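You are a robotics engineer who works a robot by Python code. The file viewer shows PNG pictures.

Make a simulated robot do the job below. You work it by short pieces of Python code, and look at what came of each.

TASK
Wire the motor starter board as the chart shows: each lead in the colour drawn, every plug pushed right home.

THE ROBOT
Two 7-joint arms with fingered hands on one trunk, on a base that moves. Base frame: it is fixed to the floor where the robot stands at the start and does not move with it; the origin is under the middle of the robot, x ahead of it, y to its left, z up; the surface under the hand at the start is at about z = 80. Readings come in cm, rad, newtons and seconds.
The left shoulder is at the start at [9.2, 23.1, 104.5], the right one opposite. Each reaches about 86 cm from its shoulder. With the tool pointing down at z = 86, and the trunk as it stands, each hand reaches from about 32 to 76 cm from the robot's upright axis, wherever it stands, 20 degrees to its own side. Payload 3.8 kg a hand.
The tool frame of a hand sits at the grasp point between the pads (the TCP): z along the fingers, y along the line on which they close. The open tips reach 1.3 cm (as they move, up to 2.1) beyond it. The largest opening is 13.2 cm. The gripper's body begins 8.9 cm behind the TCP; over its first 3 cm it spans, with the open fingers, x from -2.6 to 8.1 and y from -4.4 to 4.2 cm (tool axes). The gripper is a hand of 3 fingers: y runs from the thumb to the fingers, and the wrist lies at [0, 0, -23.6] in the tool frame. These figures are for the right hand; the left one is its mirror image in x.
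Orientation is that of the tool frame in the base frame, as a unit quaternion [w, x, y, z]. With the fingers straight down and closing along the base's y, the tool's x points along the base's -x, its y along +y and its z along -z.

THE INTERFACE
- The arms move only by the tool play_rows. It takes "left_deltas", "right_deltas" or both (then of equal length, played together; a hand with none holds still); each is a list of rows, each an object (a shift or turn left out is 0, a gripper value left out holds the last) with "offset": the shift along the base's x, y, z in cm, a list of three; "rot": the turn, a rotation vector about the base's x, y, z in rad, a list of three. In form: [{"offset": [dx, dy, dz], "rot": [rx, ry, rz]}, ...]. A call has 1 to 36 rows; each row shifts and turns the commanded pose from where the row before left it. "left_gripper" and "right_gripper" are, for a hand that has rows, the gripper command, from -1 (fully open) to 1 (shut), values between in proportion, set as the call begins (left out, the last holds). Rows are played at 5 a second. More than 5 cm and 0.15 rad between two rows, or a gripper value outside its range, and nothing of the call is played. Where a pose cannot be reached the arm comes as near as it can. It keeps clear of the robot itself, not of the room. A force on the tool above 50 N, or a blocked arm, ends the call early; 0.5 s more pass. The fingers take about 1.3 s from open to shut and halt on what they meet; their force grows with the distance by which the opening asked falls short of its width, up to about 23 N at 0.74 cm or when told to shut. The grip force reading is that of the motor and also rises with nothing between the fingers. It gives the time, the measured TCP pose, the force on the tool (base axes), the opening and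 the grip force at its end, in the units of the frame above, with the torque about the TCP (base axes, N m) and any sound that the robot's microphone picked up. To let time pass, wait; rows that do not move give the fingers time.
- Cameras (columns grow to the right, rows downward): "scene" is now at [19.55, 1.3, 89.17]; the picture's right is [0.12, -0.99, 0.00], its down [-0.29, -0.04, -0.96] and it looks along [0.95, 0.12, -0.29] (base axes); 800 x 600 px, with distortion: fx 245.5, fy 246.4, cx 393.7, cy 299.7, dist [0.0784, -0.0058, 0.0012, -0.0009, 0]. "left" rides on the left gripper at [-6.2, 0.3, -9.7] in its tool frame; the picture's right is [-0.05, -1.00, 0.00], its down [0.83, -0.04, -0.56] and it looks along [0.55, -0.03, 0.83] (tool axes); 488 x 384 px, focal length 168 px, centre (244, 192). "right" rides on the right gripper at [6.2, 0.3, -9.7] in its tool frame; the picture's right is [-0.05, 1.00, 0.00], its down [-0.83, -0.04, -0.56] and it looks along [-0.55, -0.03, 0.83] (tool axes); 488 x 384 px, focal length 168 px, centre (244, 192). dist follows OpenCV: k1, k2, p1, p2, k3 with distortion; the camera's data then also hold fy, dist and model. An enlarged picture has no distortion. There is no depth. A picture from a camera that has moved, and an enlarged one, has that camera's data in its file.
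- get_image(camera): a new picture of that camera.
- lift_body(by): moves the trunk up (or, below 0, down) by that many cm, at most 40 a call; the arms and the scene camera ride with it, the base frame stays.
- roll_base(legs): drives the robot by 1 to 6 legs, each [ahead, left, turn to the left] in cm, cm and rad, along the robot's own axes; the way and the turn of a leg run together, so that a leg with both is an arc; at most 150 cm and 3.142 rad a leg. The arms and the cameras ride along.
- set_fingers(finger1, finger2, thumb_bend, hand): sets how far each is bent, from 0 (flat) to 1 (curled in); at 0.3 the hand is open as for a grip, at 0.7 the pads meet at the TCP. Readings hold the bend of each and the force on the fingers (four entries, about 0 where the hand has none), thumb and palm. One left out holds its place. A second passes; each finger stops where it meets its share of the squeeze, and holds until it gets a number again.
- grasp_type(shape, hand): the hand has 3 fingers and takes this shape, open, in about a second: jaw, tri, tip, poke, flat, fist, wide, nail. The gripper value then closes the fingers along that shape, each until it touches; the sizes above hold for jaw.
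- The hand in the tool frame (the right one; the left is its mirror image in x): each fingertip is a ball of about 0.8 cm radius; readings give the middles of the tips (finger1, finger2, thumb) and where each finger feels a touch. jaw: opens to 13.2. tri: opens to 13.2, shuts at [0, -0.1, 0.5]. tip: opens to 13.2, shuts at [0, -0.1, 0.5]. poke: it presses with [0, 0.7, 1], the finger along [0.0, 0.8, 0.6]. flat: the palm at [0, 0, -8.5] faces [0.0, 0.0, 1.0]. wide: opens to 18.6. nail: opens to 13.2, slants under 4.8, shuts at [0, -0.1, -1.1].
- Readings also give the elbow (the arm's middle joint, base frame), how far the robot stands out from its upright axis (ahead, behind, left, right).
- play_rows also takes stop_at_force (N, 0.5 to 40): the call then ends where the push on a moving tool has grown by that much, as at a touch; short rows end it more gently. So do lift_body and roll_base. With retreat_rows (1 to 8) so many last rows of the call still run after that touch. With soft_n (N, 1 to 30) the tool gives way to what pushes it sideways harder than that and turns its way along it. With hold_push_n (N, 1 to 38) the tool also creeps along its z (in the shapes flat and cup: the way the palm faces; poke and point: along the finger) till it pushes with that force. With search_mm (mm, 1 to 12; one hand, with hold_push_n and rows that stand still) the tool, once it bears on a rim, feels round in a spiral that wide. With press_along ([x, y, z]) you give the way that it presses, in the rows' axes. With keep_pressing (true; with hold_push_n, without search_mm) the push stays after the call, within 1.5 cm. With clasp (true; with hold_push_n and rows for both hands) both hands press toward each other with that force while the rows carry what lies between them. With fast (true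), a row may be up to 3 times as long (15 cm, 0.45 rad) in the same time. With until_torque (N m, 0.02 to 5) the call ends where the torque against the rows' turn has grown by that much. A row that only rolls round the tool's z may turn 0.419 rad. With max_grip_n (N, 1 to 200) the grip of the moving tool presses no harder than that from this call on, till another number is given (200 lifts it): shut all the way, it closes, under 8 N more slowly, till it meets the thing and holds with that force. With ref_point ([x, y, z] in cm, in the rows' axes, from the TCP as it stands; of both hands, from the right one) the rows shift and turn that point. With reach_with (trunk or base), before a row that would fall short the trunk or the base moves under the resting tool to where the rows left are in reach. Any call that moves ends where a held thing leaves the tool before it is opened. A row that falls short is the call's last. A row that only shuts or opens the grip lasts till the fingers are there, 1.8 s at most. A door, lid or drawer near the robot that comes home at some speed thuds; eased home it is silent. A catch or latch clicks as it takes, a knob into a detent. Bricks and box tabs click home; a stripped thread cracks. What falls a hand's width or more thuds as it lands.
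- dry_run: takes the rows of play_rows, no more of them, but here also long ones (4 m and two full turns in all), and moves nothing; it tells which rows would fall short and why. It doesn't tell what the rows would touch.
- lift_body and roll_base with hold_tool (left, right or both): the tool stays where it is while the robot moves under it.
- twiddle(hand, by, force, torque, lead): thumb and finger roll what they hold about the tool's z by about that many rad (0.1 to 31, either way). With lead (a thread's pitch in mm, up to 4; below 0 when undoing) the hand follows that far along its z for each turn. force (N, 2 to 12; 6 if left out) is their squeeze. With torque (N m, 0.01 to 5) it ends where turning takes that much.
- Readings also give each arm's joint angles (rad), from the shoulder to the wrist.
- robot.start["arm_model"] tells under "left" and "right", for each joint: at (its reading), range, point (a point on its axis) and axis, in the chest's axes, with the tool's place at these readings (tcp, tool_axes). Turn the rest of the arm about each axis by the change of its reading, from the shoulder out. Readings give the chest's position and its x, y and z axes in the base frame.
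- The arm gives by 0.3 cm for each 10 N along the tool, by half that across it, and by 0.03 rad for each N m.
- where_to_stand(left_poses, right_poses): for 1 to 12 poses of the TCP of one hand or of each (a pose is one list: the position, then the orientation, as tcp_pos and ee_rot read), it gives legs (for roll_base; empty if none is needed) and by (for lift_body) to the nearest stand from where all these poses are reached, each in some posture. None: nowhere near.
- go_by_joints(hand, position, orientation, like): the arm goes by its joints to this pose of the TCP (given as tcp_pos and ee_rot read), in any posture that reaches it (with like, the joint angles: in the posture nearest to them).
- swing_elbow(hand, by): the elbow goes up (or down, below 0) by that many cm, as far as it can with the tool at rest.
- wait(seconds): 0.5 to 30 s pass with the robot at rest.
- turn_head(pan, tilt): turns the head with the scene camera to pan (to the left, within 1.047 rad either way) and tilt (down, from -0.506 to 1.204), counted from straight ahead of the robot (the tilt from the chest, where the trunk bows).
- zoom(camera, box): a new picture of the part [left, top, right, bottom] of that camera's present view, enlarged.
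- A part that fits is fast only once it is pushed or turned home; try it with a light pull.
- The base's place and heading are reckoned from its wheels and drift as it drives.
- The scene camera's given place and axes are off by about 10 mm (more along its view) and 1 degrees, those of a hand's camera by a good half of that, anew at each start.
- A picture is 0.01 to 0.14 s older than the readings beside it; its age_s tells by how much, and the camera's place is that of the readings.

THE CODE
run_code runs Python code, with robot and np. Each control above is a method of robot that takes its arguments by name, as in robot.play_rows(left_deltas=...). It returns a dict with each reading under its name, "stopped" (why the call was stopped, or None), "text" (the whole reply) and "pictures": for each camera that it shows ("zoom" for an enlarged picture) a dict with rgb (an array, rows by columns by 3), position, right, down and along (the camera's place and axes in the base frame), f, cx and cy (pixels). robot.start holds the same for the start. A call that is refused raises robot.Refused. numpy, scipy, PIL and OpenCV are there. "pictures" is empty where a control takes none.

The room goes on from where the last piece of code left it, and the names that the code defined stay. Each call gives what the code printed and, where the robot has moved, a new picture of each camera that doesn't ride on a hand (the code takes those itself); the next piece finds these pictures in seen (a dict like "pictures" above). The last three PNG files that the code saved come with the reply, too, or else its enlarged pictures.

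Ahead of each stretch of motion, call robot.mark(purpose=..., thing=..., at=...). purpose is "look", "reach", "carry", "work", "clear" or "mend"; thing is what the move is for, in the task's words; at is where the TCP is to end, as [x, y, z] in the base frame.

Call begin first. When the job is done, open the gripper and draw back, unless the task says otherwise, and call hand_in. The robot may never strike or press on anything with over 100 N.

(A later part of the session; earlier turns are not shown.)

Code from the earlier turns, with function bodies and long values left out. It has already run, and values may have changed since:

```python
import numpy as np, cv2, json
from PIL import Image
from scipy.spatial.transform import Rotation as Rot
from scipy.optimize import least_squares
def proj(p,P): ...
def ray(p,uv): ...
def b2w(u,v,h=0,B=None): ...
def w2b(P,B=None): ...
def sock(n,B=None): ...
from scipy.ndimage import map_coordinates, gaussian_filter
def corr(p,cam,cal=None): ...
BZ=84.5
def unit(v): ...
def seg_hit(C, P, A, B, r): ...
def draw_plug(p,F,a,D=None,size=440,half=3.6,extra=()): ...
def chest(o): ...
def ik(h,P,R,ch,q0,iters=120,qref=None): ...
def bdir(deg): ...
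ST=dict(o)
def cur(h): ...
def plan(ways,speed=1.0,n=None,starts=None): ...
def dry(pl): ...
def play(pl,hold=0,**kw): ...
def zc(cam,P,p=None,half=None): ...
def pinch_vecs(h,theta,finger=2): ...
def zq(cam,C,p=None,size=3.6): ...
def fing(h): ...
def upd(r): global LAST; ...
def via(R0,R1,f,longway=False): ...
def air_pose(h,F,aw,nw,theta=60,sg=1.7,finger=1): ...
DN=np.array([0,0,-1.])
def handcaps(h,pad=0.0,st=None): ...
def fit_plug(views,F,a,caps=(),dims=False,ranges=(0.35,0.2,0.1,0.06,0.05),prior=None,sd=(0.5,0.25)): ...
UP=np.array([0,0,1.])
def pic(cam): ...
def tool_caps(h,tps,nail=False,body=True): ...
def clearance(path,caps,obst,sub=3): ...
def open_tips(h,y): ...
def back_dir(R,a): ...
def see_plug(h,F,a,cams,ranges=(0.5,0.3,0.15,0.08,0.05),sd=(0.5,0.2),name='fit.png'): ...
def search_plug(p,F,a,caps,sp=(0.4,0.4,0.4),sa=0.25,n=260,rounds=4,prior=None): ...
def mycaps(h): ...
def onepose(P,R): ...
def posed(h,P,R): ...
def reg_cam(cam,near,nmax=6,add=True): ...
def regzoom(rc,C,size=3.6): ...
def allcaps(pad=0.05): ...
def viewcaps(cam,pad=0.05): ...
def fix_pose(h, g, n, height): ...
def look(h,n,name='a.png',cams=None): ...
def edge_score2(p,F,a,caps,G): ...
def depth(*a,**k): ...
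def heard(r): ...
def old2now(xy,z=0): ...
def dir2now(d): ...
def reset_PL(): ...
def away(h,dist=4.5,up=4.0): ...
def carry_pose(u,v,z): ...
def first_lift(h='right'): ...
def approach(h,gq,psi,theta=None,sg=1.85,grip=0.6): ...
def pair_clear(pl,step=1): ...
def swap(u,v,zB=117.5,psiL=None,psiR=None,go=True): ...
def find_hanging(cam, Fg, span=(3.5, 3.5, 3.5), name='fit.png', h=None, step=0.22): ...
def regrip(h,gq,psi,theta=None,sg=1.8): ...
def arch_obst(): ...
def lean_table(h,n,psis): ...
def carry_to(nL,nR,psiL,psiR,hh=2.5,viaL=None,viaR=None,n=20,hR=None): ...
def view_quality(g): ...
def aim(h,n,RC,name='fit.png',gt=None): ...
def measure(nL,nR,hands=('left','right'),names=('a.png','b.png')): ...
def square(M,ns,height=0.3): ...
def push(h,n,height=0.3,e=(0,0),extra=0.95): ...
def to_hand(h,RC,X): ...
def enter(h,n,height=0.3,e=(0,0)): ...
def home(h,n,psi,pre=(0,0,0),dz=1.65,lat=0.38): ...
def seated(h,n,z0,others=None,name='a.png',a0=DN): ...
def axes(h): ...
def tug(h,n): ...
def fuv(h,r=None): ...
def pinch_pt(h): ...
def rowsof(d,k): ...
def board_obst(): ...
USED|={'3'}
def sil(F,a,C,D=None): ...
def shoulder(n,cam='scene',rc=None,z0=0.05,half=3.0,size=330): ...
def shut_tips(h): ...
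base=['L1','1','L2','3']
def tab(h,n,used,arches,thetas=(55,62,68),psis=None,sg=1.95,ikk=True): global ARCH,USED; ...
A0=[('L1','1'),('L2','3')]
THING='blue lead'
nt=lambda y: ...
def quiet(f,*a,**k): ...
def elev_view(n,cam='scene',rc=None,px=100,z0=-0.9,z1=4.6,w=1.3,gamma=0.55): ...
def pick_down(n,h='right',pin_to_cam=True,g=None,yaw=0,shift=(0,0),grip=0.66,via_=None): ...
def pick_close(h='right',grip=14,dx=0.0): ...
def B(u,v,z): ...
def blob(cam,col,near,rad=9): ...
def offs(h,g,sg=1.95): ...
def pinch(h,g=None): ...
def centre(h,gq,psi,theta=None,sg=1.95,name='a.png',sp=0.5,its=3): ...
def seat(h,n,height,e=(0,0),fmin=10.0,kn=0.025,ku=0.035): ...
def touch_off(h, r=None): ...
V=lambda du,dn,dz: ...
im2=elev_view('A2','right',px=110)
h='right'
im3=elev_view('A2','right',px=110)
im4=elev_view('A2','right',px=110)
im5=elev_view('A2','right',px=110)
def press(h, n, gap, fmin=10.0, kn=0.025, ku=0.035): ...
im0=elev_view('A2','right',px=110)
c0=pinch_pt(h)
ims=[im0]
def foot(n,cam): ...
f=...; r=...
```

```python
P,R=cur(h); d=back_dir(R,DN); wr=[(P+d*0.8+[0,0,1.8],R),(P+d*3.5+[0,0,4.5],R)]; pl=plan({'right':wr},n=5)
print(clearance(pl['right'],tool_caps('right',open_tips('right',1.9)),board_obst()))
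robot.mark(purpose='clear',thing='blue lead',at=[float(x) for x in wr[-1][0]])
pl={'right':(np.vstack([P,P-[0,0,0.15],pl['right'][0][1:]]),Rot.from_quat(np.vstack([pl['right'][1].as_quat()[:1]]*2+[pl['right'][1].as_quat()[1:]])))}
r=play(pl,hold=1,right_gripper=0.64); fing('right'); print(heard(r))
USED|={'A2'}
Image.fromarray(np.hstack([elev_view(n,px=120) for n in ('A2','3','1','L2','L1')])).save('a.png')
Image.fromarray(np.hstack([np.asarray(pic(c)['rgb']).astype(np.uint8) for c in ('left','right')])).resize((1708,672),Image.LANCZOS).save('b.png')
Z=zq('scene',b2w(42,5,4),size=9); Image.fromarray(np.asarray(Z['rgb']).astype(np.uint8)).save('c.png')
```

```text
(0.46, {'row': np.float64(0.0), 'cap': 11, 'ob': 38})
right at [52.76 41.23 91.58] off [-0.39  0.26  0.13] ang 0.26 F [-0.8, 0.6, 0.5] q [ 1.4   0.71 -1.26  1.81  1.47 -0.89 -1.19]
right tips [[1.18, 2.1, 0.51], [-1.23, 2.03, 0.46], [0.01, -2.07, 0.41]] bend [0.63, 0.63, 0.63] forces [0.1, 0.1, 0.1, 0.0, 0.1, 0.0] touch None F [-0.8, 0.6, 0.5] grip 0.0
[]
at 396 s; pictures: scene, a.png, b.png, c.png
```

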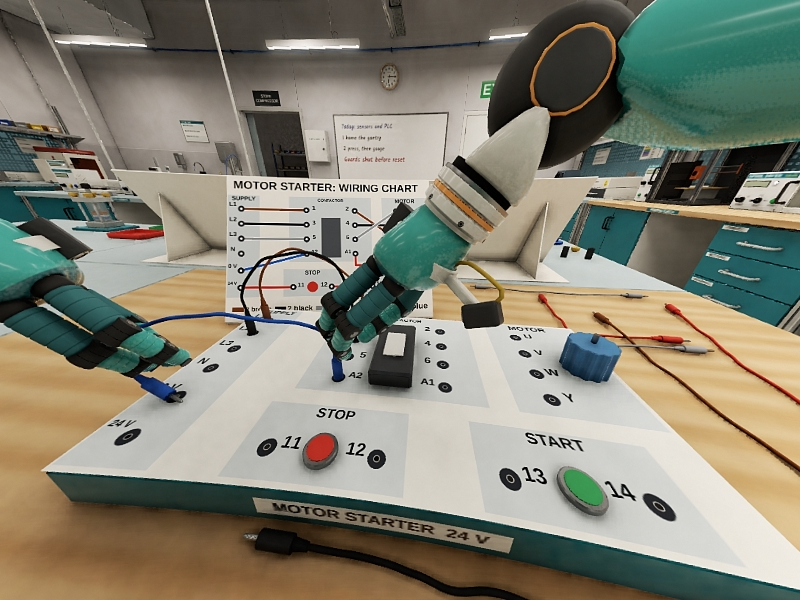

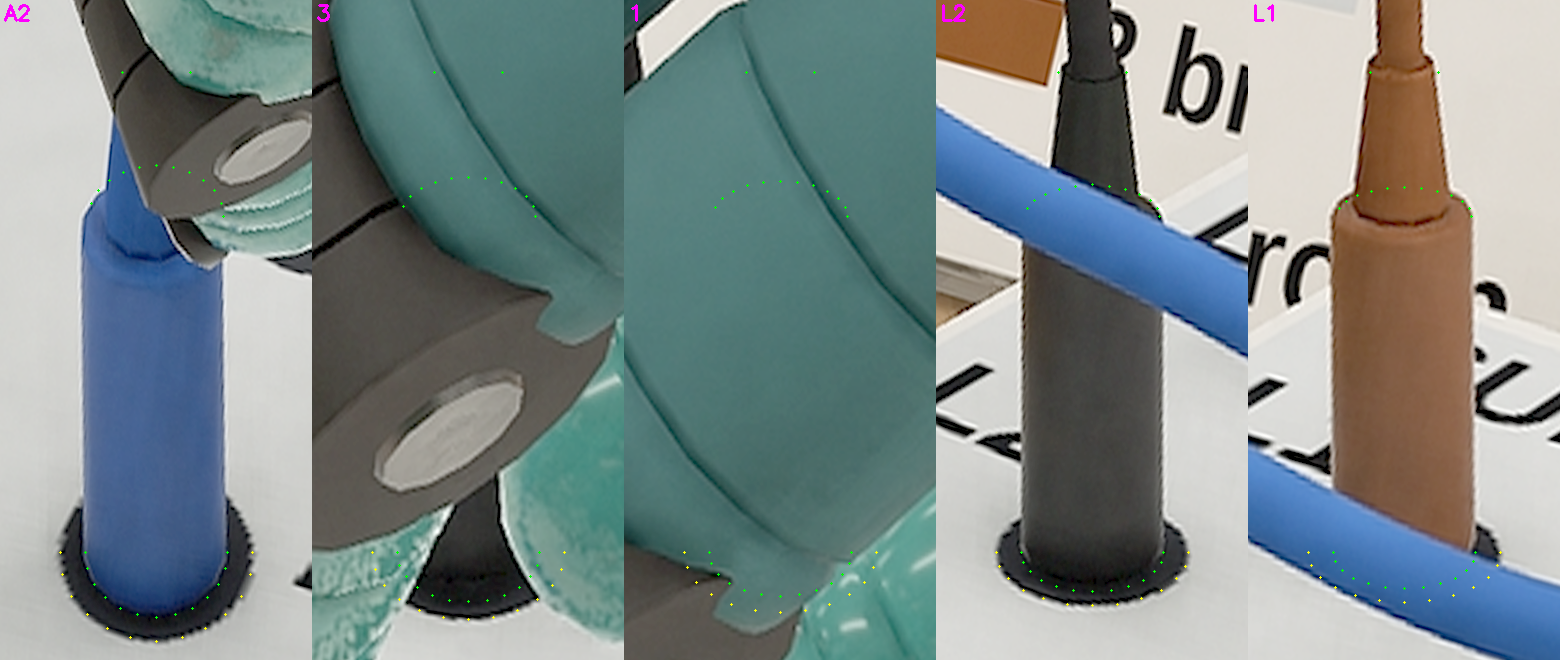

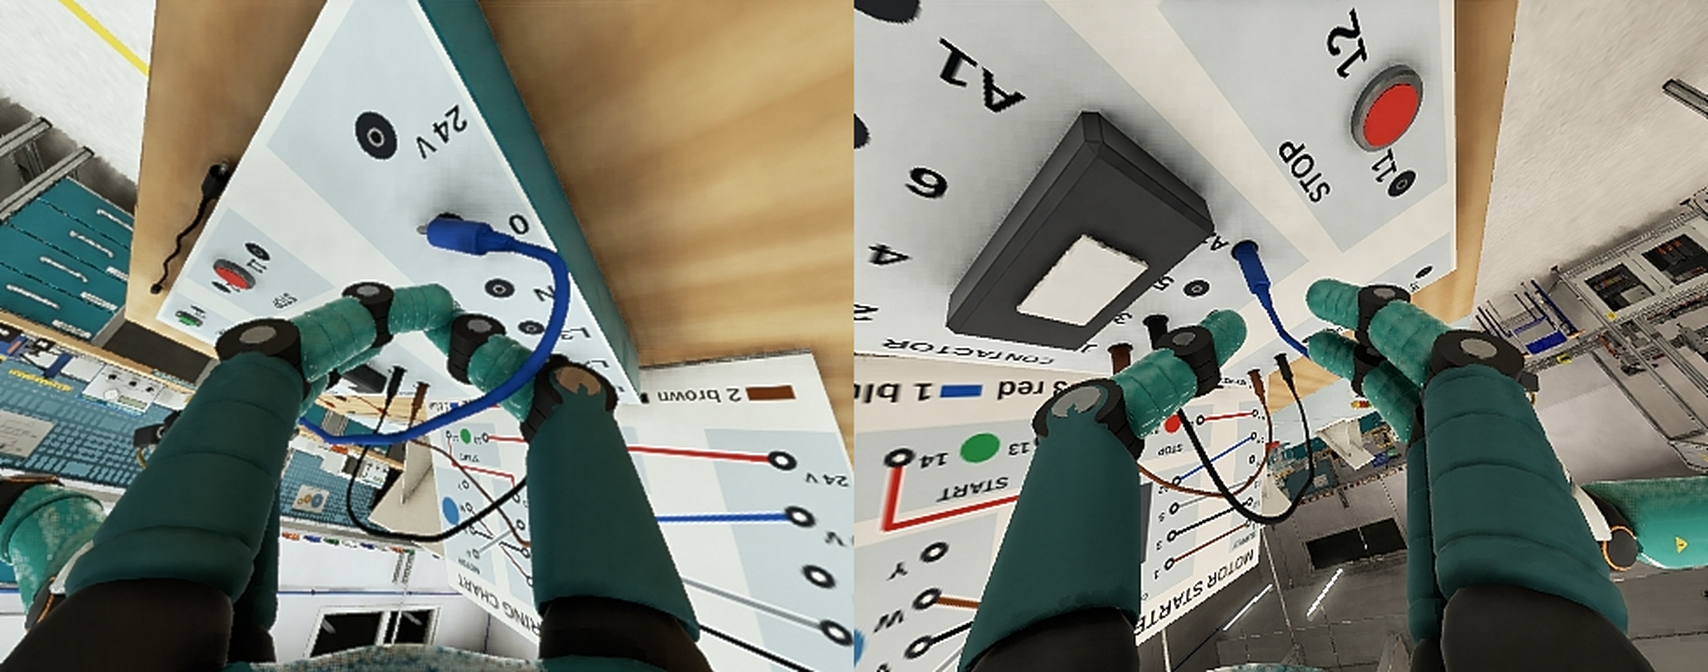

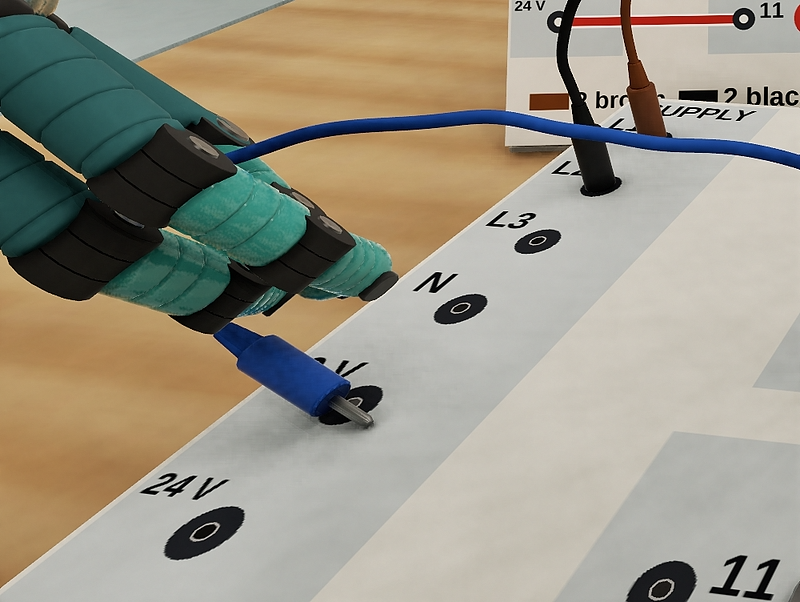

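```python
TH=55
tab('right','0V',base+['A2'],A0+[('0V','A2')],psis=(-60,-45,-30,-20,-10,0),thetas=(55,))
pic('left'); Pl,Rl=cur('left'); print(w2b(Pl))
Pl1=b2w(37.5,3.5,17.5); PSI0=-28
Pw,Rw=air_pose('right',b2w(39,3.5,5)+bdir(PSI0)*6,DN,bdir(PSI0),theta=TH); P0,R0=cur('right')
pl=plan({'left':[(Pl*0.8+Pl1*0.2+[0,0,4.5],Rl),(Pl1,Rl)],'right':[(P0*0.6+Pw*0.4+bdir(0)*3.5+[0,0,1.5],via(R0,Rw,0.45)),(Pw,Rw)]},n=14)
print(dry(pl),pair_clear(pl),[np.linalg.norm(p-sock('A2')-[0,0,4]).round(1) for p in pl['left'][0]])
for h in pl: print(h,clearance(pl[h],mycaps(h),board_obst()),clearance(pl[h],mycaps(h),arch_obst()))
cordo=[(sock('A2')+[0,0,4],p,0.3) for p in pl['left'][0][::3]]; print(clearance(pl['right'],mycaps('right'),cordo))
Pg,Rg=air_pose('right',b2w(39,3.5,5),DN,bdir(PSI0),theta=TH); print(pair_clear({'right':onepose(Pg,Rg),'left':onepose(Pl1,Rl)}), clearance(onepose(Pg,Rg),mycaps('right'),cordo[-1:]))
```

```text
right 0V 55 -60:9.9/9.6/a0.0 m0.44 | -45:10.1/10.0/a-0.0 m0.36 | -30:9.6/9.6/a-0.0 m0.26 | -20:9.4/9.4/a-0.0 m0.18 | -10:9.2/9.2/a-0.0 m0.10 | 0:9.0/9.1/a-0.0 X
[43.6776883   4.63617736  5.07694925]
every row is in reach (4.32, 14) [np.float64(16.8), np.float64(16.8), np.float64(16.7), np.float64(16.7), np.float64(16.8), np.float64(17.0), np.float64(17.2), np.float64(17.2), np.float64(17.3), np.float64(17.2), np.float64(17.2), np.float64(17.3), np.float64(17.5), np.float64(17.6), np.float64(17.7)]
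left (9.95, {'row': np.float64(0.0), 'cap': 11, 'ob': 34}) (10.06, {'row': np.float64(0.0), 'cap': 11, 'ob': 8})
right (1.93, {'row': np.float64(2.0), 'cap': 10, 'ob': 38}) (7.12, {'row': np.float64(0.0), 'cap': 10, 'ob': 15})
(2.13, {'row': np.float64(1.3), 'cap': 5, 'ob': 4})
(-1.26, 0) (2.55, {'row': np.float64(0.0), 'cap': 9, 'ob': 0})
at 396 s; pictures: scene
```

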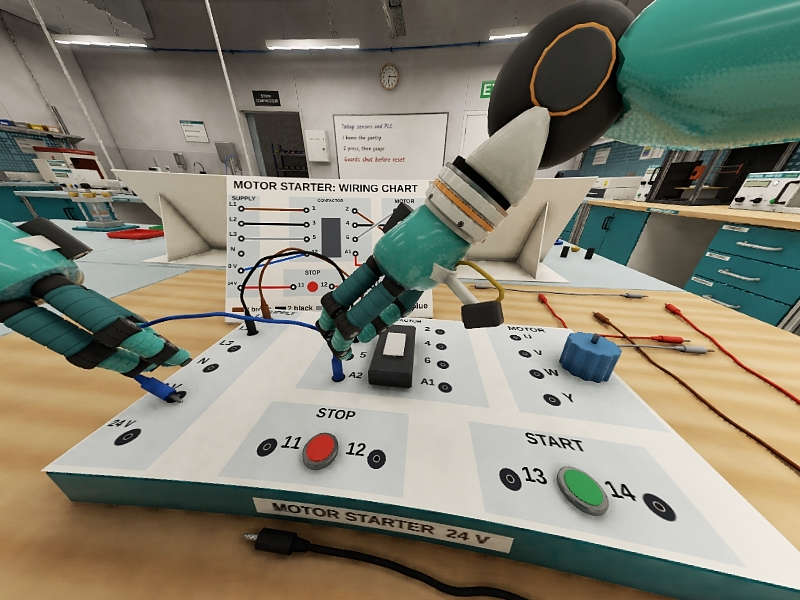

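```python
for psl in (70,90,110):
  for thl in (56,42):
    Rl1=air_pose('left',[0,0,0],DN,bdir(psl),theta=thl)[1]; q,e,m,_=ik('left',Pl1,Rl1,chest(ST),ST['left_joint angles'],80); out=[]
    for psr in (-30,-45,-60):
        Pg,Rg=air_pose('right',Pl1+bdir(psl)*1.8-[0,0,12.5],DN,bdir(psr),theta=TH); out.append(pair_clear({'right':onepose(Pg,Rg),'left':onepose(Pl1,Rl1)})[0])
    print(psl,thl,round(e,2),round(m,2),out)
```

```text
70 56 0.0 0.19 [-0.83, -1.72, -2.09]
70 42 0.0 0.19 [-1.0, -1.48, -1.32]
90 56 0.0 0.36 [-1.97, -1.91, -1.09]
90 42 0.0 0.42 [-1.51, -1.3, -0.99]
110 56 0.0 0.53 [-1.65, -1.08, -1.44]
110 42 0.0 0.65 [-1.24, -0.85, -1.15]
at 396 s; pictures: none, as the robot has not moved
```

```python
for psl,thl in ((70,56),(85,56),(85,42),(60,56)):
  Rl1=air_pose('left',[0,0,0],DN,bdir(psl),theta=thl)[1]
  for back in (1.5,4.0):
    out=[]
    for thr in (48,42,35):
      for psr in (-30,-50):
        Pg,Rg=air_pose('right',Pl1+bdir(psl)*back-[0,0,12.0],DN,bdir(psr),theta=thr,sg=1.95); out.append(f"{thr}/{psr}:{pair_clear({'right':onepose(Pg,Rg),'left':onepose(Pl1,Rl1)})[0]}")
    print(psl,thl,back,out)
tab('right','0V',base+['A2'],A0+[('0V','A2')],psis=(-60,-45,-30),thetas=(48,42,35))
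for th in (55,48,42,35):
    P,R=air_pose('right',sock('0V'),DN,bdir(-35),theta=th,sg=1.95); cp=tool_caps('right',shut_tips('right'))
    print(th,[round(min((P+R@c[0])[2],(P+R@c[1])[2])-c[2]-BZ,1) for c in cp], pinch_vecs('right',th,1)[0].round(2))
gL=see_plug('left',b2w(43.3,3.9,0.9),unit(b2w(-0.75,-0.35,-0.55)-b2w(0,0,0)),['scene','left'],ranges=(0.8,0.6,0.4,0.25,0.15,0.08,0.05),sd=(1,0.4),name='a.png'); print(w2b(gL['F']),gL['a']@bdir(90),gL['a']@bdir(180),gL['a'][2])
```

```text
70 56 1.5 ['48/-30:0.39', '48/-50:-0.29', '42/-30:1.85', '42/-50:1.11', '35/-30:3.05', '35/-50:2.74']
70 56 4.0 ['48/-30:-0.35', '48/-50:-0.48', '42/-30:1.12', '42/-50:0.64', '35/-30:2.84', '35/-50:2.07']
85 56 1.5 ['48/-30:-0.15', '48/-50:-0.33', '42/-30:1.24', '42/-50:1.01', '35/-30:2.87', '35/-50:2.62']
85 56 4.0 ['48/-30:-0.18', '48/-50:-1.83', '42/-30:1.1', '42/-50:-0.62', '35/-30:2.51', '35/-50:1.02']
85 42 1.5 ['48/-30:0.2', '48/-50:0.4', '42/-30:1.6', '42/-50:1.67', '35/-30:2.83', '35/-50:2.74']
85 42 4.0 ['48/-30:-0.27', '48/-50:-1.64', '42/-30:1.04', '42/-50:-0.19', '35/-30:2.58', '35/-50:1.51']
60 56 1.5 ['48/-30:0.55', '48/-50:0.03', '42/-30:1.82', '42/-50:1.41', '35/-30:3.08', '35/-50:3.02']
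60 56 4.0 ['48/-30:-0.16', '48/-50:-0.3', '42/-30:1.31', '42/-50:1.12', '35/-30:3.03', '35/-50:2.81']
right 0V 48 -60:9.3/9.3/a0.0 m0.48 | -45:10.2/10.0/a-0.0 m0.38 | -30:9.8/9.8/a-0.0 m0.26
right 0V 42 -60:8.4/8.6/a0.0 m0.50 | -45:9.8/9.8/a-0.0 m0.39 | -30:9.9/9.9/a-0.0 m0.26
right 0V 35 -60:7.5/7.7/a0.0 m0.51 | -45:8.7/8.8/a-0.0 m0.39 | -30:10.1/9.6/a-0.0 m0.25
55 [np.float64(1.2), np.float64(3.1), np.float64(3.2), np.float64(5.6), np.float64(5.8), np.float64(2.5), np.float64(4.3), np.float64(4.4), np.float64(7.0), np.float64(7.1), np.float64(1.1), np.float64(2.5), np.float64(2.6), np.float64(4.5), np.float64(4.7), np.float64(8.6), np.float64(9.2), np.float64(5.9), np.float64(7.0), np.float64(13.7)] [ 0.53 -0.23  0.82]
48 [np.float64(1.2), np.float64(3.0), np.float64(3.1), np.float64(5.4), np.float64(5.5), np.float64(2.7), np.float64(4.5), np.float64(4.6), np.float64(6.9), np.float64(7.1), np.float64(1.1), np.float64(2.3), np.float64(2.4), np.float64(4.0), np.float64(4.1), np.float64(7.7), np.float64(8.3), np.float64(4.6), np.float64(5.7), np.float64(13.1)] [ 0.61 -0.29  0.74]
42 [np.float64(1.2), np.float64(2.9), np.float64(3.0), np.float64(5.1), np.float64(5.2), np.float64(2.9), np.float64(4.6), np.float64(4.7), np.float64(6.8), np.float64(7.0), np.float64(1.1), np.float64(2.1), np.float64(2.2), np.float64(3.4), np.float64(3.6), np.float64(6.8), np.float64(7.3), np.float64(3.4), np.float64(4.5), np.float64(12.4)] [ 0.67 -0.33  0.67]
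35 [np.float64(1.3), np.float64(2.7), np.float64(2.8), np.float64(4.7), np.float64(4.9), np.float64(3.2), np.float64(4.6), np.float64(4.7), np.float64(6.6), np.float64(6.8), np.float64(1.1), np.float64(1.8), np.float64(1.9), np.float64(2.8), np.float64(2.9), np.float64(5.6), np.float64(6.1), np.float64(2.0), np.float64(3.1), np.float64(11.4)] [ 0.73 -0.38  0.57]
left ['scene', 'left'] F [52.89 60.55 85.1 ] a [-0.084 -0.661 -0.746] tool [-2.58 -0.84  3.61] [0.031 0.23  0.973] [61, 33] 0.81 tips(s,d) [(-3.93, 1.97), (-2.23, 5.24), (-3.05, 2.82)]
[43.77940904  4.03284643  0.59870193] -0.6648898925530622 0.045115660735532206 -0.7455776337425724
at 396 s; pictures: a.png
```

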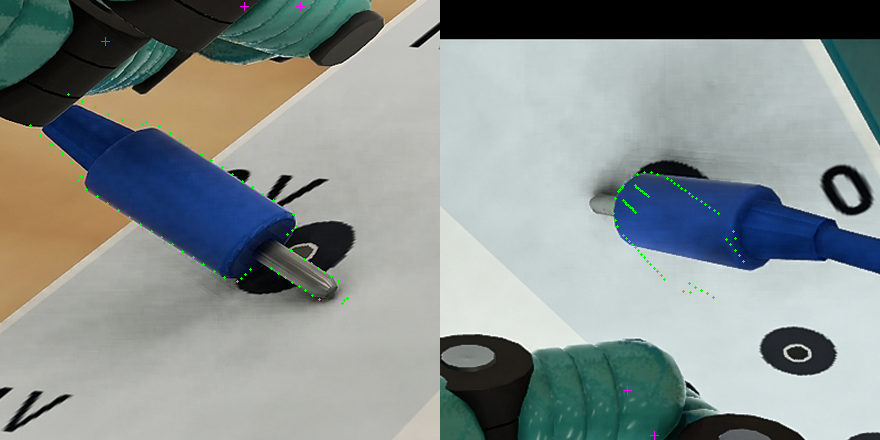

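```python
Pl1=b2w(37.5,4.5,18.0); PSI0=-32; TH0=44
Pw,Rw=air_pose('right',b2w(39.5,3.5,5.5)+bdir(PSI0)*6.5,DN,bdir(PSI0),theta=TH0); P0,R0=cur('right')
pl=plan({'left':[(Pl*0.8+Pl1*0.2+[0,0,4.5],Rl),(Pl1,Rl)],'right':[(P0*0.65+Pw*0.35+bdir(0)*3.5+[0,0,1.5],via(R0,Rw,0.4)),(Pw,Rw)]},n=15)
print(dry(pl),pair_clear(pl),clearance(pl['right'],mycaps('right'),board_obst()))
assert 'every row' in dry(pl)
robot.mark(purpose='mend',thing='blue lead: raise the cord so the slipped plug hangs upright',at=[float(x) for x in Pl1])
r=play(pl,hold=4,right_gripper=0.6); fing('left')
Image.fromarray(np.hstack([np.asarray(pic(c)['rgb']).astype(np.uint8) for c in ('left','right')])).resize((1708,672),Image.LANCZOS).save('b.png')
Z=zq('scene',b2w(39,4,9),size=11); Image.fromarray(np.asarray(Z['rgb']).astype(np.uint8)).save('c.png')
```

```text
right hand would fall short: row 10, 11, 12, 13, 14, 15 (row 10: the arm would meet the robot's body; short by 0.8 cm and 0.07 rad; the last pose is in reach with the trunk moved by -5.0 cm; with reach_with the robot looks for a place from which the rows are in reach) (5.86, 10) (1.99, {'row': np.float64(2.0), 'cap': 10, 'ob': 38})
Traceback (most recent call last):
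  File "code159", line 5, in <module>
    assert 'every row' in dry(pl)
           ^^^^^^^^^^^^^^^^^^^^^^
AssertionError
at 396 s; pictures: scene
```

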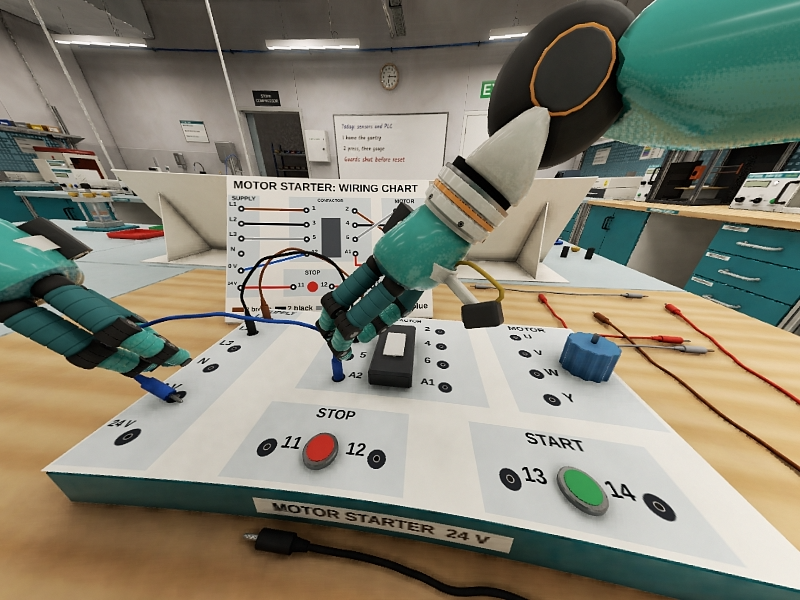

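```python
for th in (44,50):
  for psi in (-40,-48,-55,-62,-70):
    Pw,Rw=air_pose('right',b2w(39.5,3.5,5.5)+bdir(psi)*5,DN,bdir(psi),theta=th); Pg,Rg=air_pose('right',b2w(40,3.5,5.5),DN,bdir(psi),theta=th); Ps,Rs=air_pose('right',sock('0V'),DN,bdir(psi),theta=th)
    pl=plan({'right':[(P0*0.65+Pw*0.35+bdir(0)*2.5+[0,0,1.5],via(R0,Rw,0.4)),(Pw,Rw),(Pg,Rg),(Ps+[0,0,3],Rs),(Ps,Rs)],'left':[(Pl1,Rl),(Pl1+[0,0,0.1],Rl),(Pl1+[0,0,0.2],Rl),(Pl1+[0,0,0.3],Rl),(Pl1+[0,0,0.4],Rl)]},n=24)
    print(th,psi,dry(pl)[:150],pair_clear({'right':onepose(Pg,Rg),'left':onepose(Pl1,Rl)})[0])
```

```text
44 -40 right hand would fall short: row 14, 15 (row 14: the arm would meet the robot's body; short by 0.6 cm and 0.035 rad; another posture of the arm reache 1.26
44 -48 every row is in reach 0.77
44 -55 every row is in reach 0.42
44 -62 every row is in reach 0.17
44 -70 every row is in reach 0.03
50 -40 every row is in reach -0.03
50 -48 every row is in reach -0.59
50 -55 every row is in reach -1.01
50 -62 every row is in reach -1.3
50 -70 every row is in reach -1.37
at 396 s; pictures: scene
```

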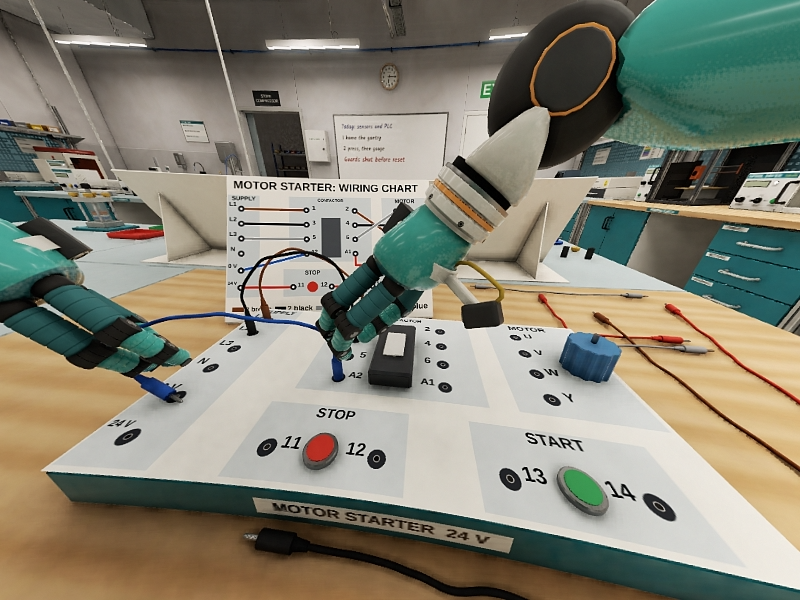

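```python
PSI0=-48; TH0=43
Pw,Rw=air_pose('right',b2w(39.5,3.5,5.5)+bdir(PSI0)*5,DN,bdir(PSI0),theta=TH0)
pl=plan({'left':[(Pl*0.8+Pl1*0.2+[0,0,4.5],Rl),(Pl1,Rl)],'right':[(P0*0.65+Pw*0.35+bdir(0)*3.0+[0,0,1.5],via(R0,Rw,0.4)),(Pw,Rw)]},n=15)
t=dry(pl); print(t,pair_clear(pl),clearance(pl['right'],mycaps('right'),board_obst()),clearance(pl['right'],mycaps('right'),cordo))
assert 'every row' in t
robot.mark(purpose='mend',thing='blue lead: raise the cord so the slipped plug hangs upright',at=[float(x) for x in Pl1])
r=play(pl,hold=4,right_gripper=0.6); fing('left')
Image.fromarray(np.hstack([np.asarray(pic(c)['rgb']).astype(np.uint8) for c in ('left','right')])).resize((1708,672),Image.LANCZOS).save('b.png')
Z=zq('scene',b2w(39,4,9),size=11); Image.fromarray(np.asarray(Z['rgb']).astype(np.uint8)).save('c.png')
```

```text
right hand would fall short: row 13, 14, 15 (row 13: the arm would meet the robot's body; short by 0.3 cm and 0.017 rad; the last pose is in reach with the trunk moved by -5.0 cm; with reach_with the robot looks for a place from which the rows are in reach) (5.1, 11) (1.86, {'row': np.float64(2.3), 'cap': 10, 'ob': 38}) (2.15, {'row': np.float64(1.0), 'cap': 5, 'ob': 4})
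Traceback (most recent call last):
  File "code161", line 5, in <module>
    assert 'every row' in t
           ^^^^^^^^^^^^^^^^
AssertionError
at 396 s; pictures: scene
```

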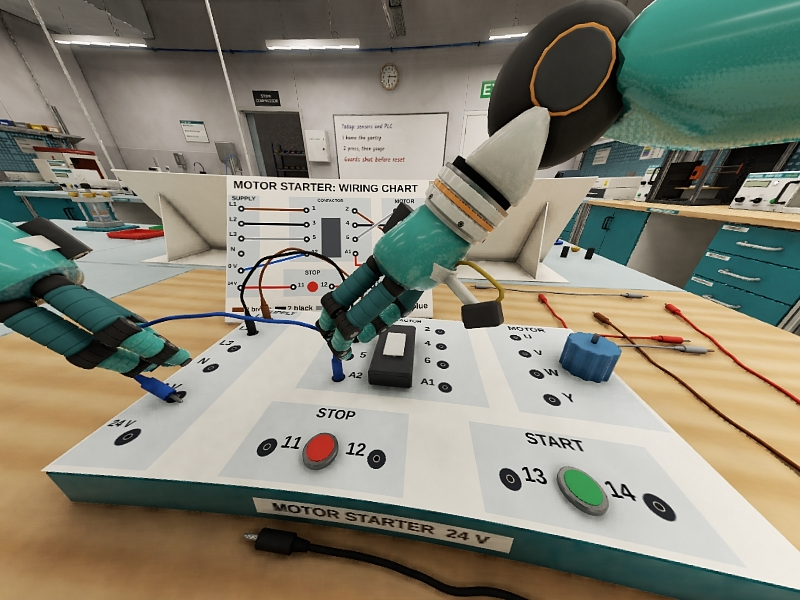

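```python
Pl1=b2w(37.8,7.0,18.0)
Pw,Rw=air_pose('right',b2w(39.8,6.0,5.5)+bdir(PSI0)*4.8,DN,bdir(PSI0),theta=TH0)
pl=plan({'left':[(Pl*0.8+Pl1*0.2+[0,0,4.5],Rl),(Pl1,Rl)],'right':[(P0*0.65+Pw*0.35+bdir(0)*3.3+[0,0,1.5],via(R0,Rw,0.4)),(Pw,Rw)]},n=15)
cordo=[(sock('A2')+[0,0,4],p,0.3) for p in pl['left'][0][::3]]
t=dry(pl); print(t,pair_clear(pl),clearance(pl['right'],mycaps('right'),board_obst()),clearance(pl['right'],mycaps('right'),cordo),clearance(pl['left'],mycaps('left'),arch_obst()))
assert 'every row' in t
robot.mark(purpose='mend',thing='blue lead: raise the cord so the slipped plug hangs upright',at=[float(x) for x in Pl1])
r=play(pl,hold=4,right_gripper=0.6); fing('left')
Image.fromarray(np.hstack([np.asarray(pic(c)['rgb']).astype(np.uint8) for c in ('left','right')])).resize((1708,672),Image.LANCZOS).save('b.png')
Z=zq('scene',b2w(39,5,9),size=11); Image.fromarray(np.asarray(Z['rgb']).astype(np.uint8)).save('c.png')
```

```text
every row is in reach (4.9, 11) (1.77, {'row': np.float64(2.7), 'cap': 10, 'ob': 38}) (1.49, {'row': np.float64(15.0), 'cap': 5, 'ob': 2}) (9.15, {'row': np.float64(12.3), 'cap': 10, 'ob': 11})
left at [ 54.74  54.11 102.19] off [ 0.09 -0.01 -0.31] ang 0.13 F [-0.06, 0.15, -0.08] q [ 1.11  1.51 -0.82  2.09 -1.25  1.07  1.67]
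right at [50.11 53.31 92.22] off [-0.39  0.14 -0.09] ang 0.43 F [-0.19, 0.25, -0.04] q [ 1.33  0.22 -1.32  1.96  0.4  -1.42  0.14]
left tips [[-1.19, -0.52, -0.54], [1.21, 2.07, 0.51], [0.09, -1.05, 0.44]] bend [0.78, 0.62, 0.7] forces [0.1, 0.1, 0.0, 0.0, 0.0, 0.0] touch None F [-0.06, 0.15, -0.08] grip 0.1
at 400 s; pictures: scene, b.png, c.png
```

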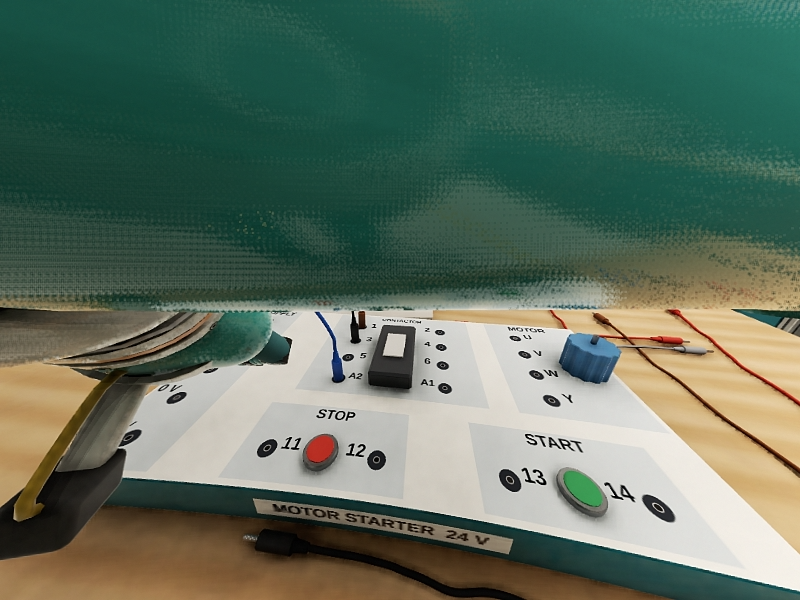

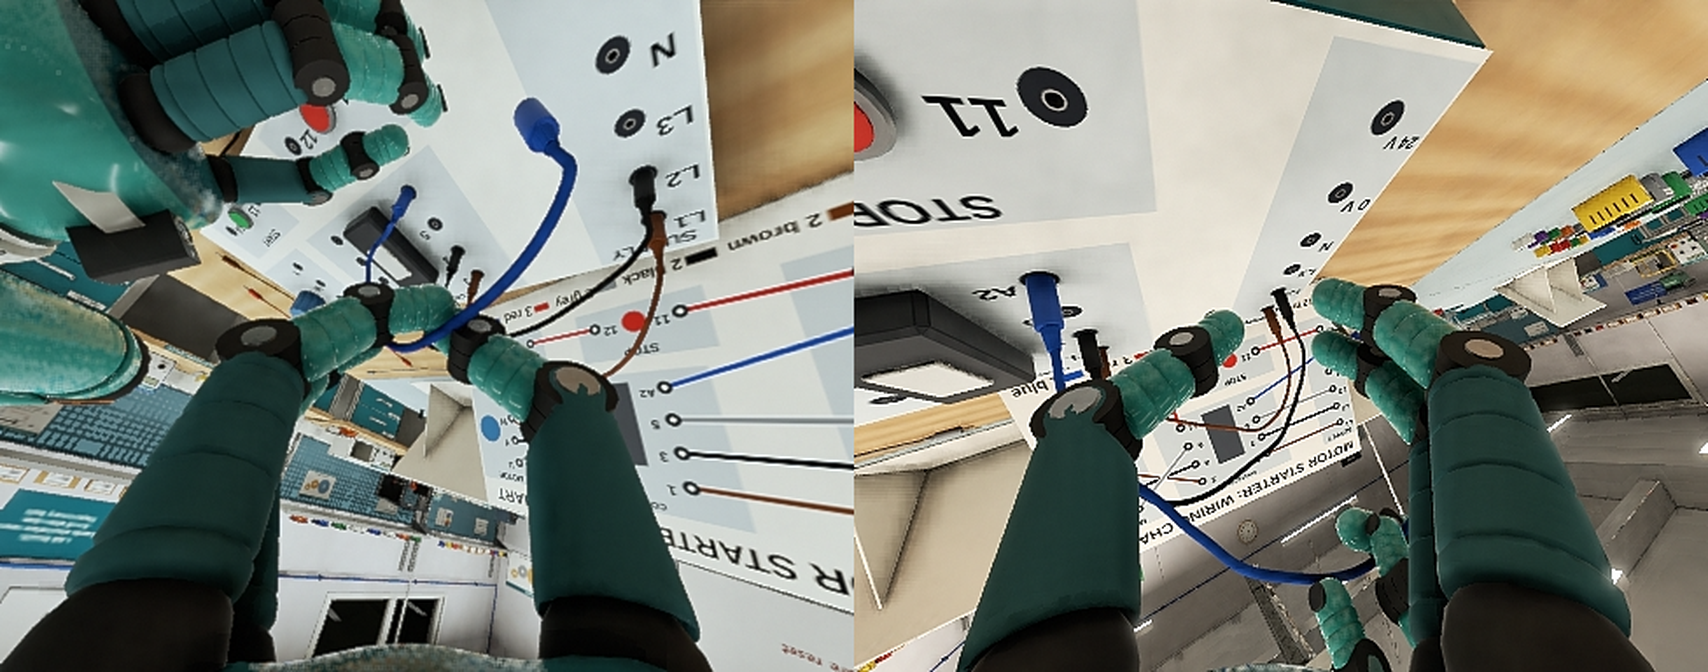

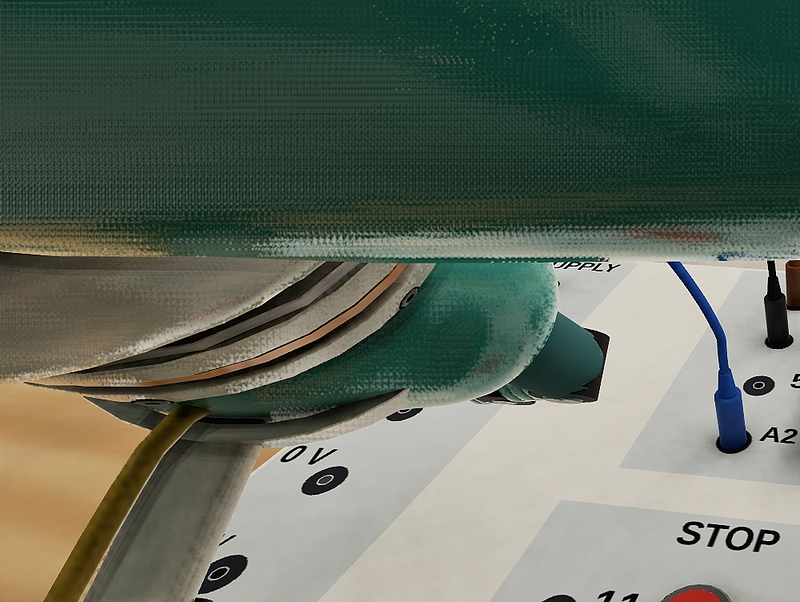

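```python
p=pic('left'); pc=corr(p,'left'); uv=np.array([535,122])/1.75; d=ray(pc,uv); C=np.array(pc['position'])
Z=zc('left',C+d*12,p,half=42); Image.fromarray(np.asarray(Z['rgb']).astype(np.uint8)).save('b.png')
print(C,d,w2b(C))
best=None
for dist in (10,11.5,13,14.5):
  for tl in (0.3,0.6):
    Cc=C+d*dist; dv=ray(pc,np.array([520,95])/1.75)-ray(pc,np.array([555,152])/1.75); dv=unit(dv-d*(dv@d)); a0=unit(d*np.cos(tl)+dv*np.sin(tl))
    F,a,sc=search_plug(Z,Cc+a0*1.4,a0,handcaps('left',0.03),sp=(0.4,)*3,sa=0.15)
    if best is None or sc>best[0]: best=(sc,F,a)
g=fit_plug([Z],best[1],best[2],ranges=(0.2,0.12,0.07,0.05),sd=(1.5,0.3)); print(best[0],g['F'],w2b(g['F']),g['a'],g['n'],g['med'],np.degrees(np.arccos(-g['a'][2])), g['a']@bdir(90),g['a']@bdir(180))
Image.fromarray(draw_plug(Z,g['F'],g['a'],half=4)).save('a.png')
pr=corr(pic('right'),'right'); print(proj(pr,np.array([g['F'],g['F']-g['a']*2.8,g['tip']]))*1.75+[854,0])
```

```text
[ 50.388024    63.02801073 107.55431757] [ 0.28347789 -0.31168825 -0.90691274] [45.72461502  1.10276786 23.0554382 ]
65.197129242594 [54.56057624 57.84093661 92.62139302] [41.43824485  6.19619115  8.12251365] [-0.09703605 -0.3235498  -0.94122236] [57] 0.27832682403156334 19.742140625384273 -0.3361809447422741 -0.032906581705997945
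[[1346.20178742  335.4811005 ]
 [1378.62086304  375.17934433]
 [1330.53648434  316.29841224]]
at 400 s; pictures: b.png, a.png
```

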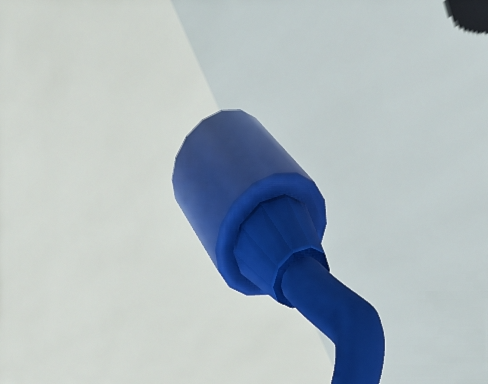

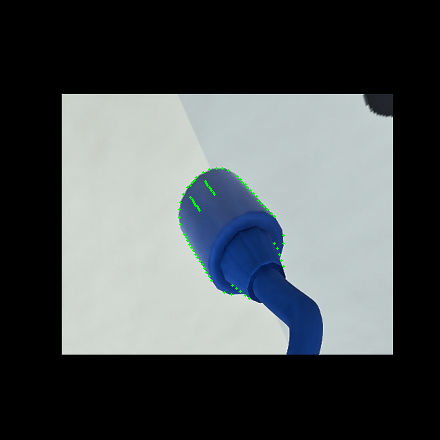

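```python
gH=g; pic('left'); Pl,Rl=cur('left'); P0,R0=cur('right')
for th in (26,32,38):
  for psi in (-50,-62,-75):
    Pg,Rg=air_pose('right',gH['F'],gH['a'],bdir(psi),theta=th,sg=1.95); d=back_dir(Rg,gH['a'])
    pl=plan({'right':[(Pg+d*3,Rg),(Pg,Rg)]},n=10); t1=dry(pl)
    pcl=pair_clear({'right':onepose(Pg,Rg),'left':onepose(Pl,Rl)})[0]
    out=[]
    for ps2 in (-62,-75,-90):
        Ps,Rs=air_pose('right',sock('0V'),DN,bdir(ps2),theta=th,sg=1.95); cp=tool_caps('right',shut_tips('right'))
        pl2=plan({'right':[(Pg,Rg),(Ps+[0,0,3],Rs),(Ps,Rs)]},n=20)
        out.append((ps2,'every' in dry(pl2),clearance(onepose(Ps,Rs),cp,board_obst())[0],round(min(min((Ps+Rs@c[0])[2],(Ps+Rs@c[1])[2])-c[2]-BZ for c in cp[15:]),1)))
    print(th,psi,'every' in t1,pcl,out)
```

```text
26 -50 True 0.21 [(-62, True, 5.83, np.float64(0.1)), (-75, True, 4.27, np.float64(0.1)), (-90, True, 2.42, np.float64(0.1))]
26 -62 True -1.03 [(-62, True, 5.83, np.float64(0.1)), (-75, True, 4.27, np.float64(0.1)), (-90, True, 2.42, np.float64(0.1))]
26 -75 True -1.86 [(-62, True, 5.83, np.float64(0.1)), (-75, True, 4.27, np.float64(0.1)), (-90, True, 2.42, np.float64(0.1))]
32 -50 True -0.93 [(-62, True, 6.98, np.float64(1.4)), (-75, True, 4.8, np.float64(1.4)), (-90, True, 3.1, np.float64(1.4))]
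32 -62 True -1.92 [(-62, True, 6.98, np.float64(1.4)), (-75, True, 4.8, np.float64(1.4)), (-90, True, 3.1, np.float64(1.4))]
32 -75 True -2.16 [(-62, True, 6.98, np.float64(1.4)), (-75, True, 4.8, np.float64(1.4)), (-90, True, 3.1, np.float64(1.4))]
38 -50 True -2.05 [(-62, True, 7.8, np.float64(2.6)), (-75, True, 5.56, np.float64(2.6)), (-90, True, 4.03, np.float64(2.6))]
38 -62 True -2.02 [(-62, True, 7.8, np.float64(2.6)), (-75, True, 5.56, np.float64(2.6)), (-90, True, 4.03, np.float64(2.6))]
38 -75 True -2.91 [(-62, True, 7.8, np.float64(2.6)), (-75, True, 5.56, np.float64(2.6)), (-90, True, 4.03, np.float64(2.6))]
at 400 s; pictures: scene
```

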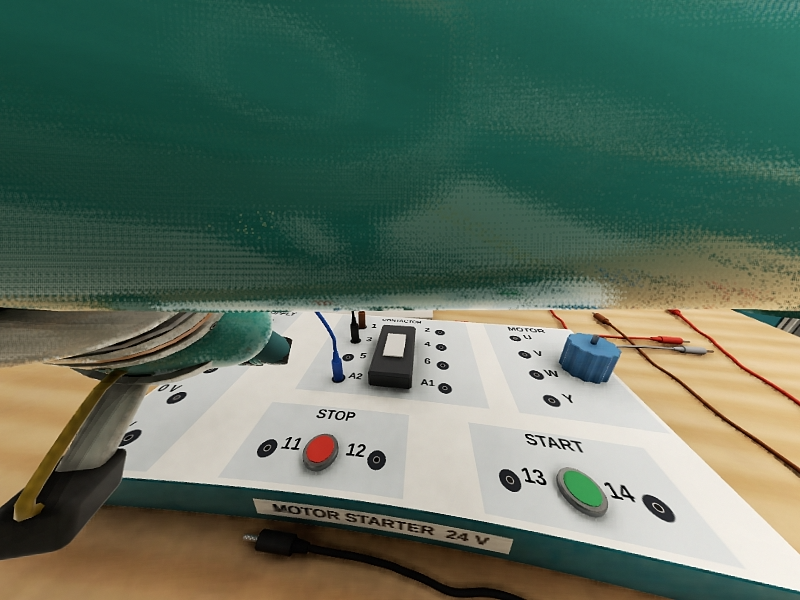

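```python
from scipy.ndimage import distance_transform_edt
def colmask(im,col):
    im=im.astype(float); R_,G_,B_=im[...,0],im[...,1],im[...,2]
    if col=='blue': return (B_>1.55*G_)&(B_>2*R_)&(B_>35)
    if col=='red': return (R_>2.2*G_)&(R_>2.2*B_)&(R_>50)
def fit_cord(init,col,cams,fix0=None,fix1=None,N=22,name='a.png',ws=0.8):
    init=np.array(init); s=np.r_[0,np.cumsum(np.linalg.norm(np.diff(init,axis=0),axis=1))]; X=np.stack([np.interp(np.linspace(0,s[-1],N),s,init[:,k]) for k in range(3)],1)
    Vs=[]
    for c_ in cams:
        p=corr(pic(c_),c_); im=np.asarray(p['rgb']).astype(np.uint8); m=colmask(im,col)
        D=distance_transform_edt(~m)-distance_transform_edt(m); hand=cv2.dilate(((im[...,1]>1.25*im[...,0])&(im[...,2]<1.3*im[...,1])).astype(np.uint8),np.ones((3,3)))>0
        Vs.append((p,gaussian_filter(D,0.7),viewcaps(c_,0.15),im,hand))
    for it in range(6):
        vis=[]
        for p,D,caps,im,hand in Vs:
            C=np.array(p['position']); uv=proj(p,X); H,W=D.shape; ok=(uv[:,0]>2)&(uv[:,0]<W-3)&(uv[:,1]>2)&(uv[:,1]<H-3)
            for A,B_,r in caps: ok&=~seg_hit(C,X,A,B_,r)
            ok&=~hand[np.clip(uv[:,1].astype(int),0,H-1),np.clip(uv[:,0].astype(int),0,W-1)]|(it<2)
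            vis.append(ok)
        def res(x):
            Y=x.reshape(-1,3); out=[]
            for (p,D,caps,im,hand),ok in zip(Vs,vis):
                uv=proj(p,Y); sc=p['f']/np.maximum((Y-p['position'])@p['along'],2); e=(map_coordinates(D,[uv[:,1],uv[:,0]],order=1,mode='nearest')/sc+0.2)*ok/0.15; out.append(np.sign(e)*np.sqrt(np.log1p(e*e)))
            L=np.linalg.norm(np.diff(Y,axis=0),axis=1); out+=[(L-L.mean())/0.1,np.diff(Y,2,axis=0).ravel()/ws*2]
            if fix0 is not None: out+=[(Y[0]-fix0[0])/0.1,(unit(Y[1]-Y[0])-fix0[1])/0.2]
            if fix1 is not None: out+=[(Y[-1]-fix1[0])/0.15,(unit(Y[-2]-Y[-1])-fix1[1])/0.2]
            return np.concatenate(out)
        X=least_squares(res,X.ravel(),max_nfev=20).x.reshape(-1,3)
    ims=[]
    for (p,D,caps,im,hand),ok in zip(Vs,vis):
        k=600/im.shape[0]; im=cv2.resize(im,None,fx=k,fy=k,interpolation=cv2.INTER_CUBIC)
        for i,(q,o_) in enumerate(zip(proj(p,X)*k,ok)): cv2.circle(im,(int(q[0]),int(q[1])),3,(255,255,0) if o_ else (255,0,0),-1)
        ims.append(im)
    Image.fromarray(np.hstack(ims)).save(name); print('length',np.linalg.norm(np.diff(X,axis=0),axis=1).sum().round(1),[int(v.sum()) for v in vis]); return X
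ring=Pl+Rl@np.array([-0.3,-0.2,-1.6]); bt=gH['F']-gH['a']*4
init=[sock('A2')+[0,0,4],b2w(28,9,8),b2w(30,8.5,13),b2w(33,8,17.5),ring,b2w(41.5,6.5,18),b2w(43.3,6.3,15),bt]
X=fit_cord(init,'blue',['left','right'],(sock('A2')+[0,0,4],UP),(bt,-gH['a']))
print(np.array([w2b(x) for x in X]).round(1)); print(w2b(ring))
```

```text
length 29.1 [15, 11]
[[27.5  9.   4. ]
 [27.6  8.9  5.3]
 [27.8  8.5  6.6]
 [28.1  8.1  7.9]
 [28.6  7.9  9.2]
 [29.3  7.7 10.4]
 [30.   7.6 11.6]
 [30.8  7.6 12.7]
 [31.5  7.6 13.9]
 [32.2  7.7 15.1]
 [33.1  7.8 16.2]
 [34.1  7.8 17.1]
 [35.3  7.6 17.8]
 [36.6  7.4 18.2]
 [38.   7.2 18.4]
 [39.3  7.1 18.2]
 [40.6  6.9 17.8]
 [41.8  6.8 17. ]
 [42.7  6.6 15.9]
 [43.2  6.5 14.6]
 [43.3  6.4 13.2]
 [42.8  6.3 11.9]]
[38.96214121  6.67642743 18.95728497]
at 400 s; pictures: a.png
```

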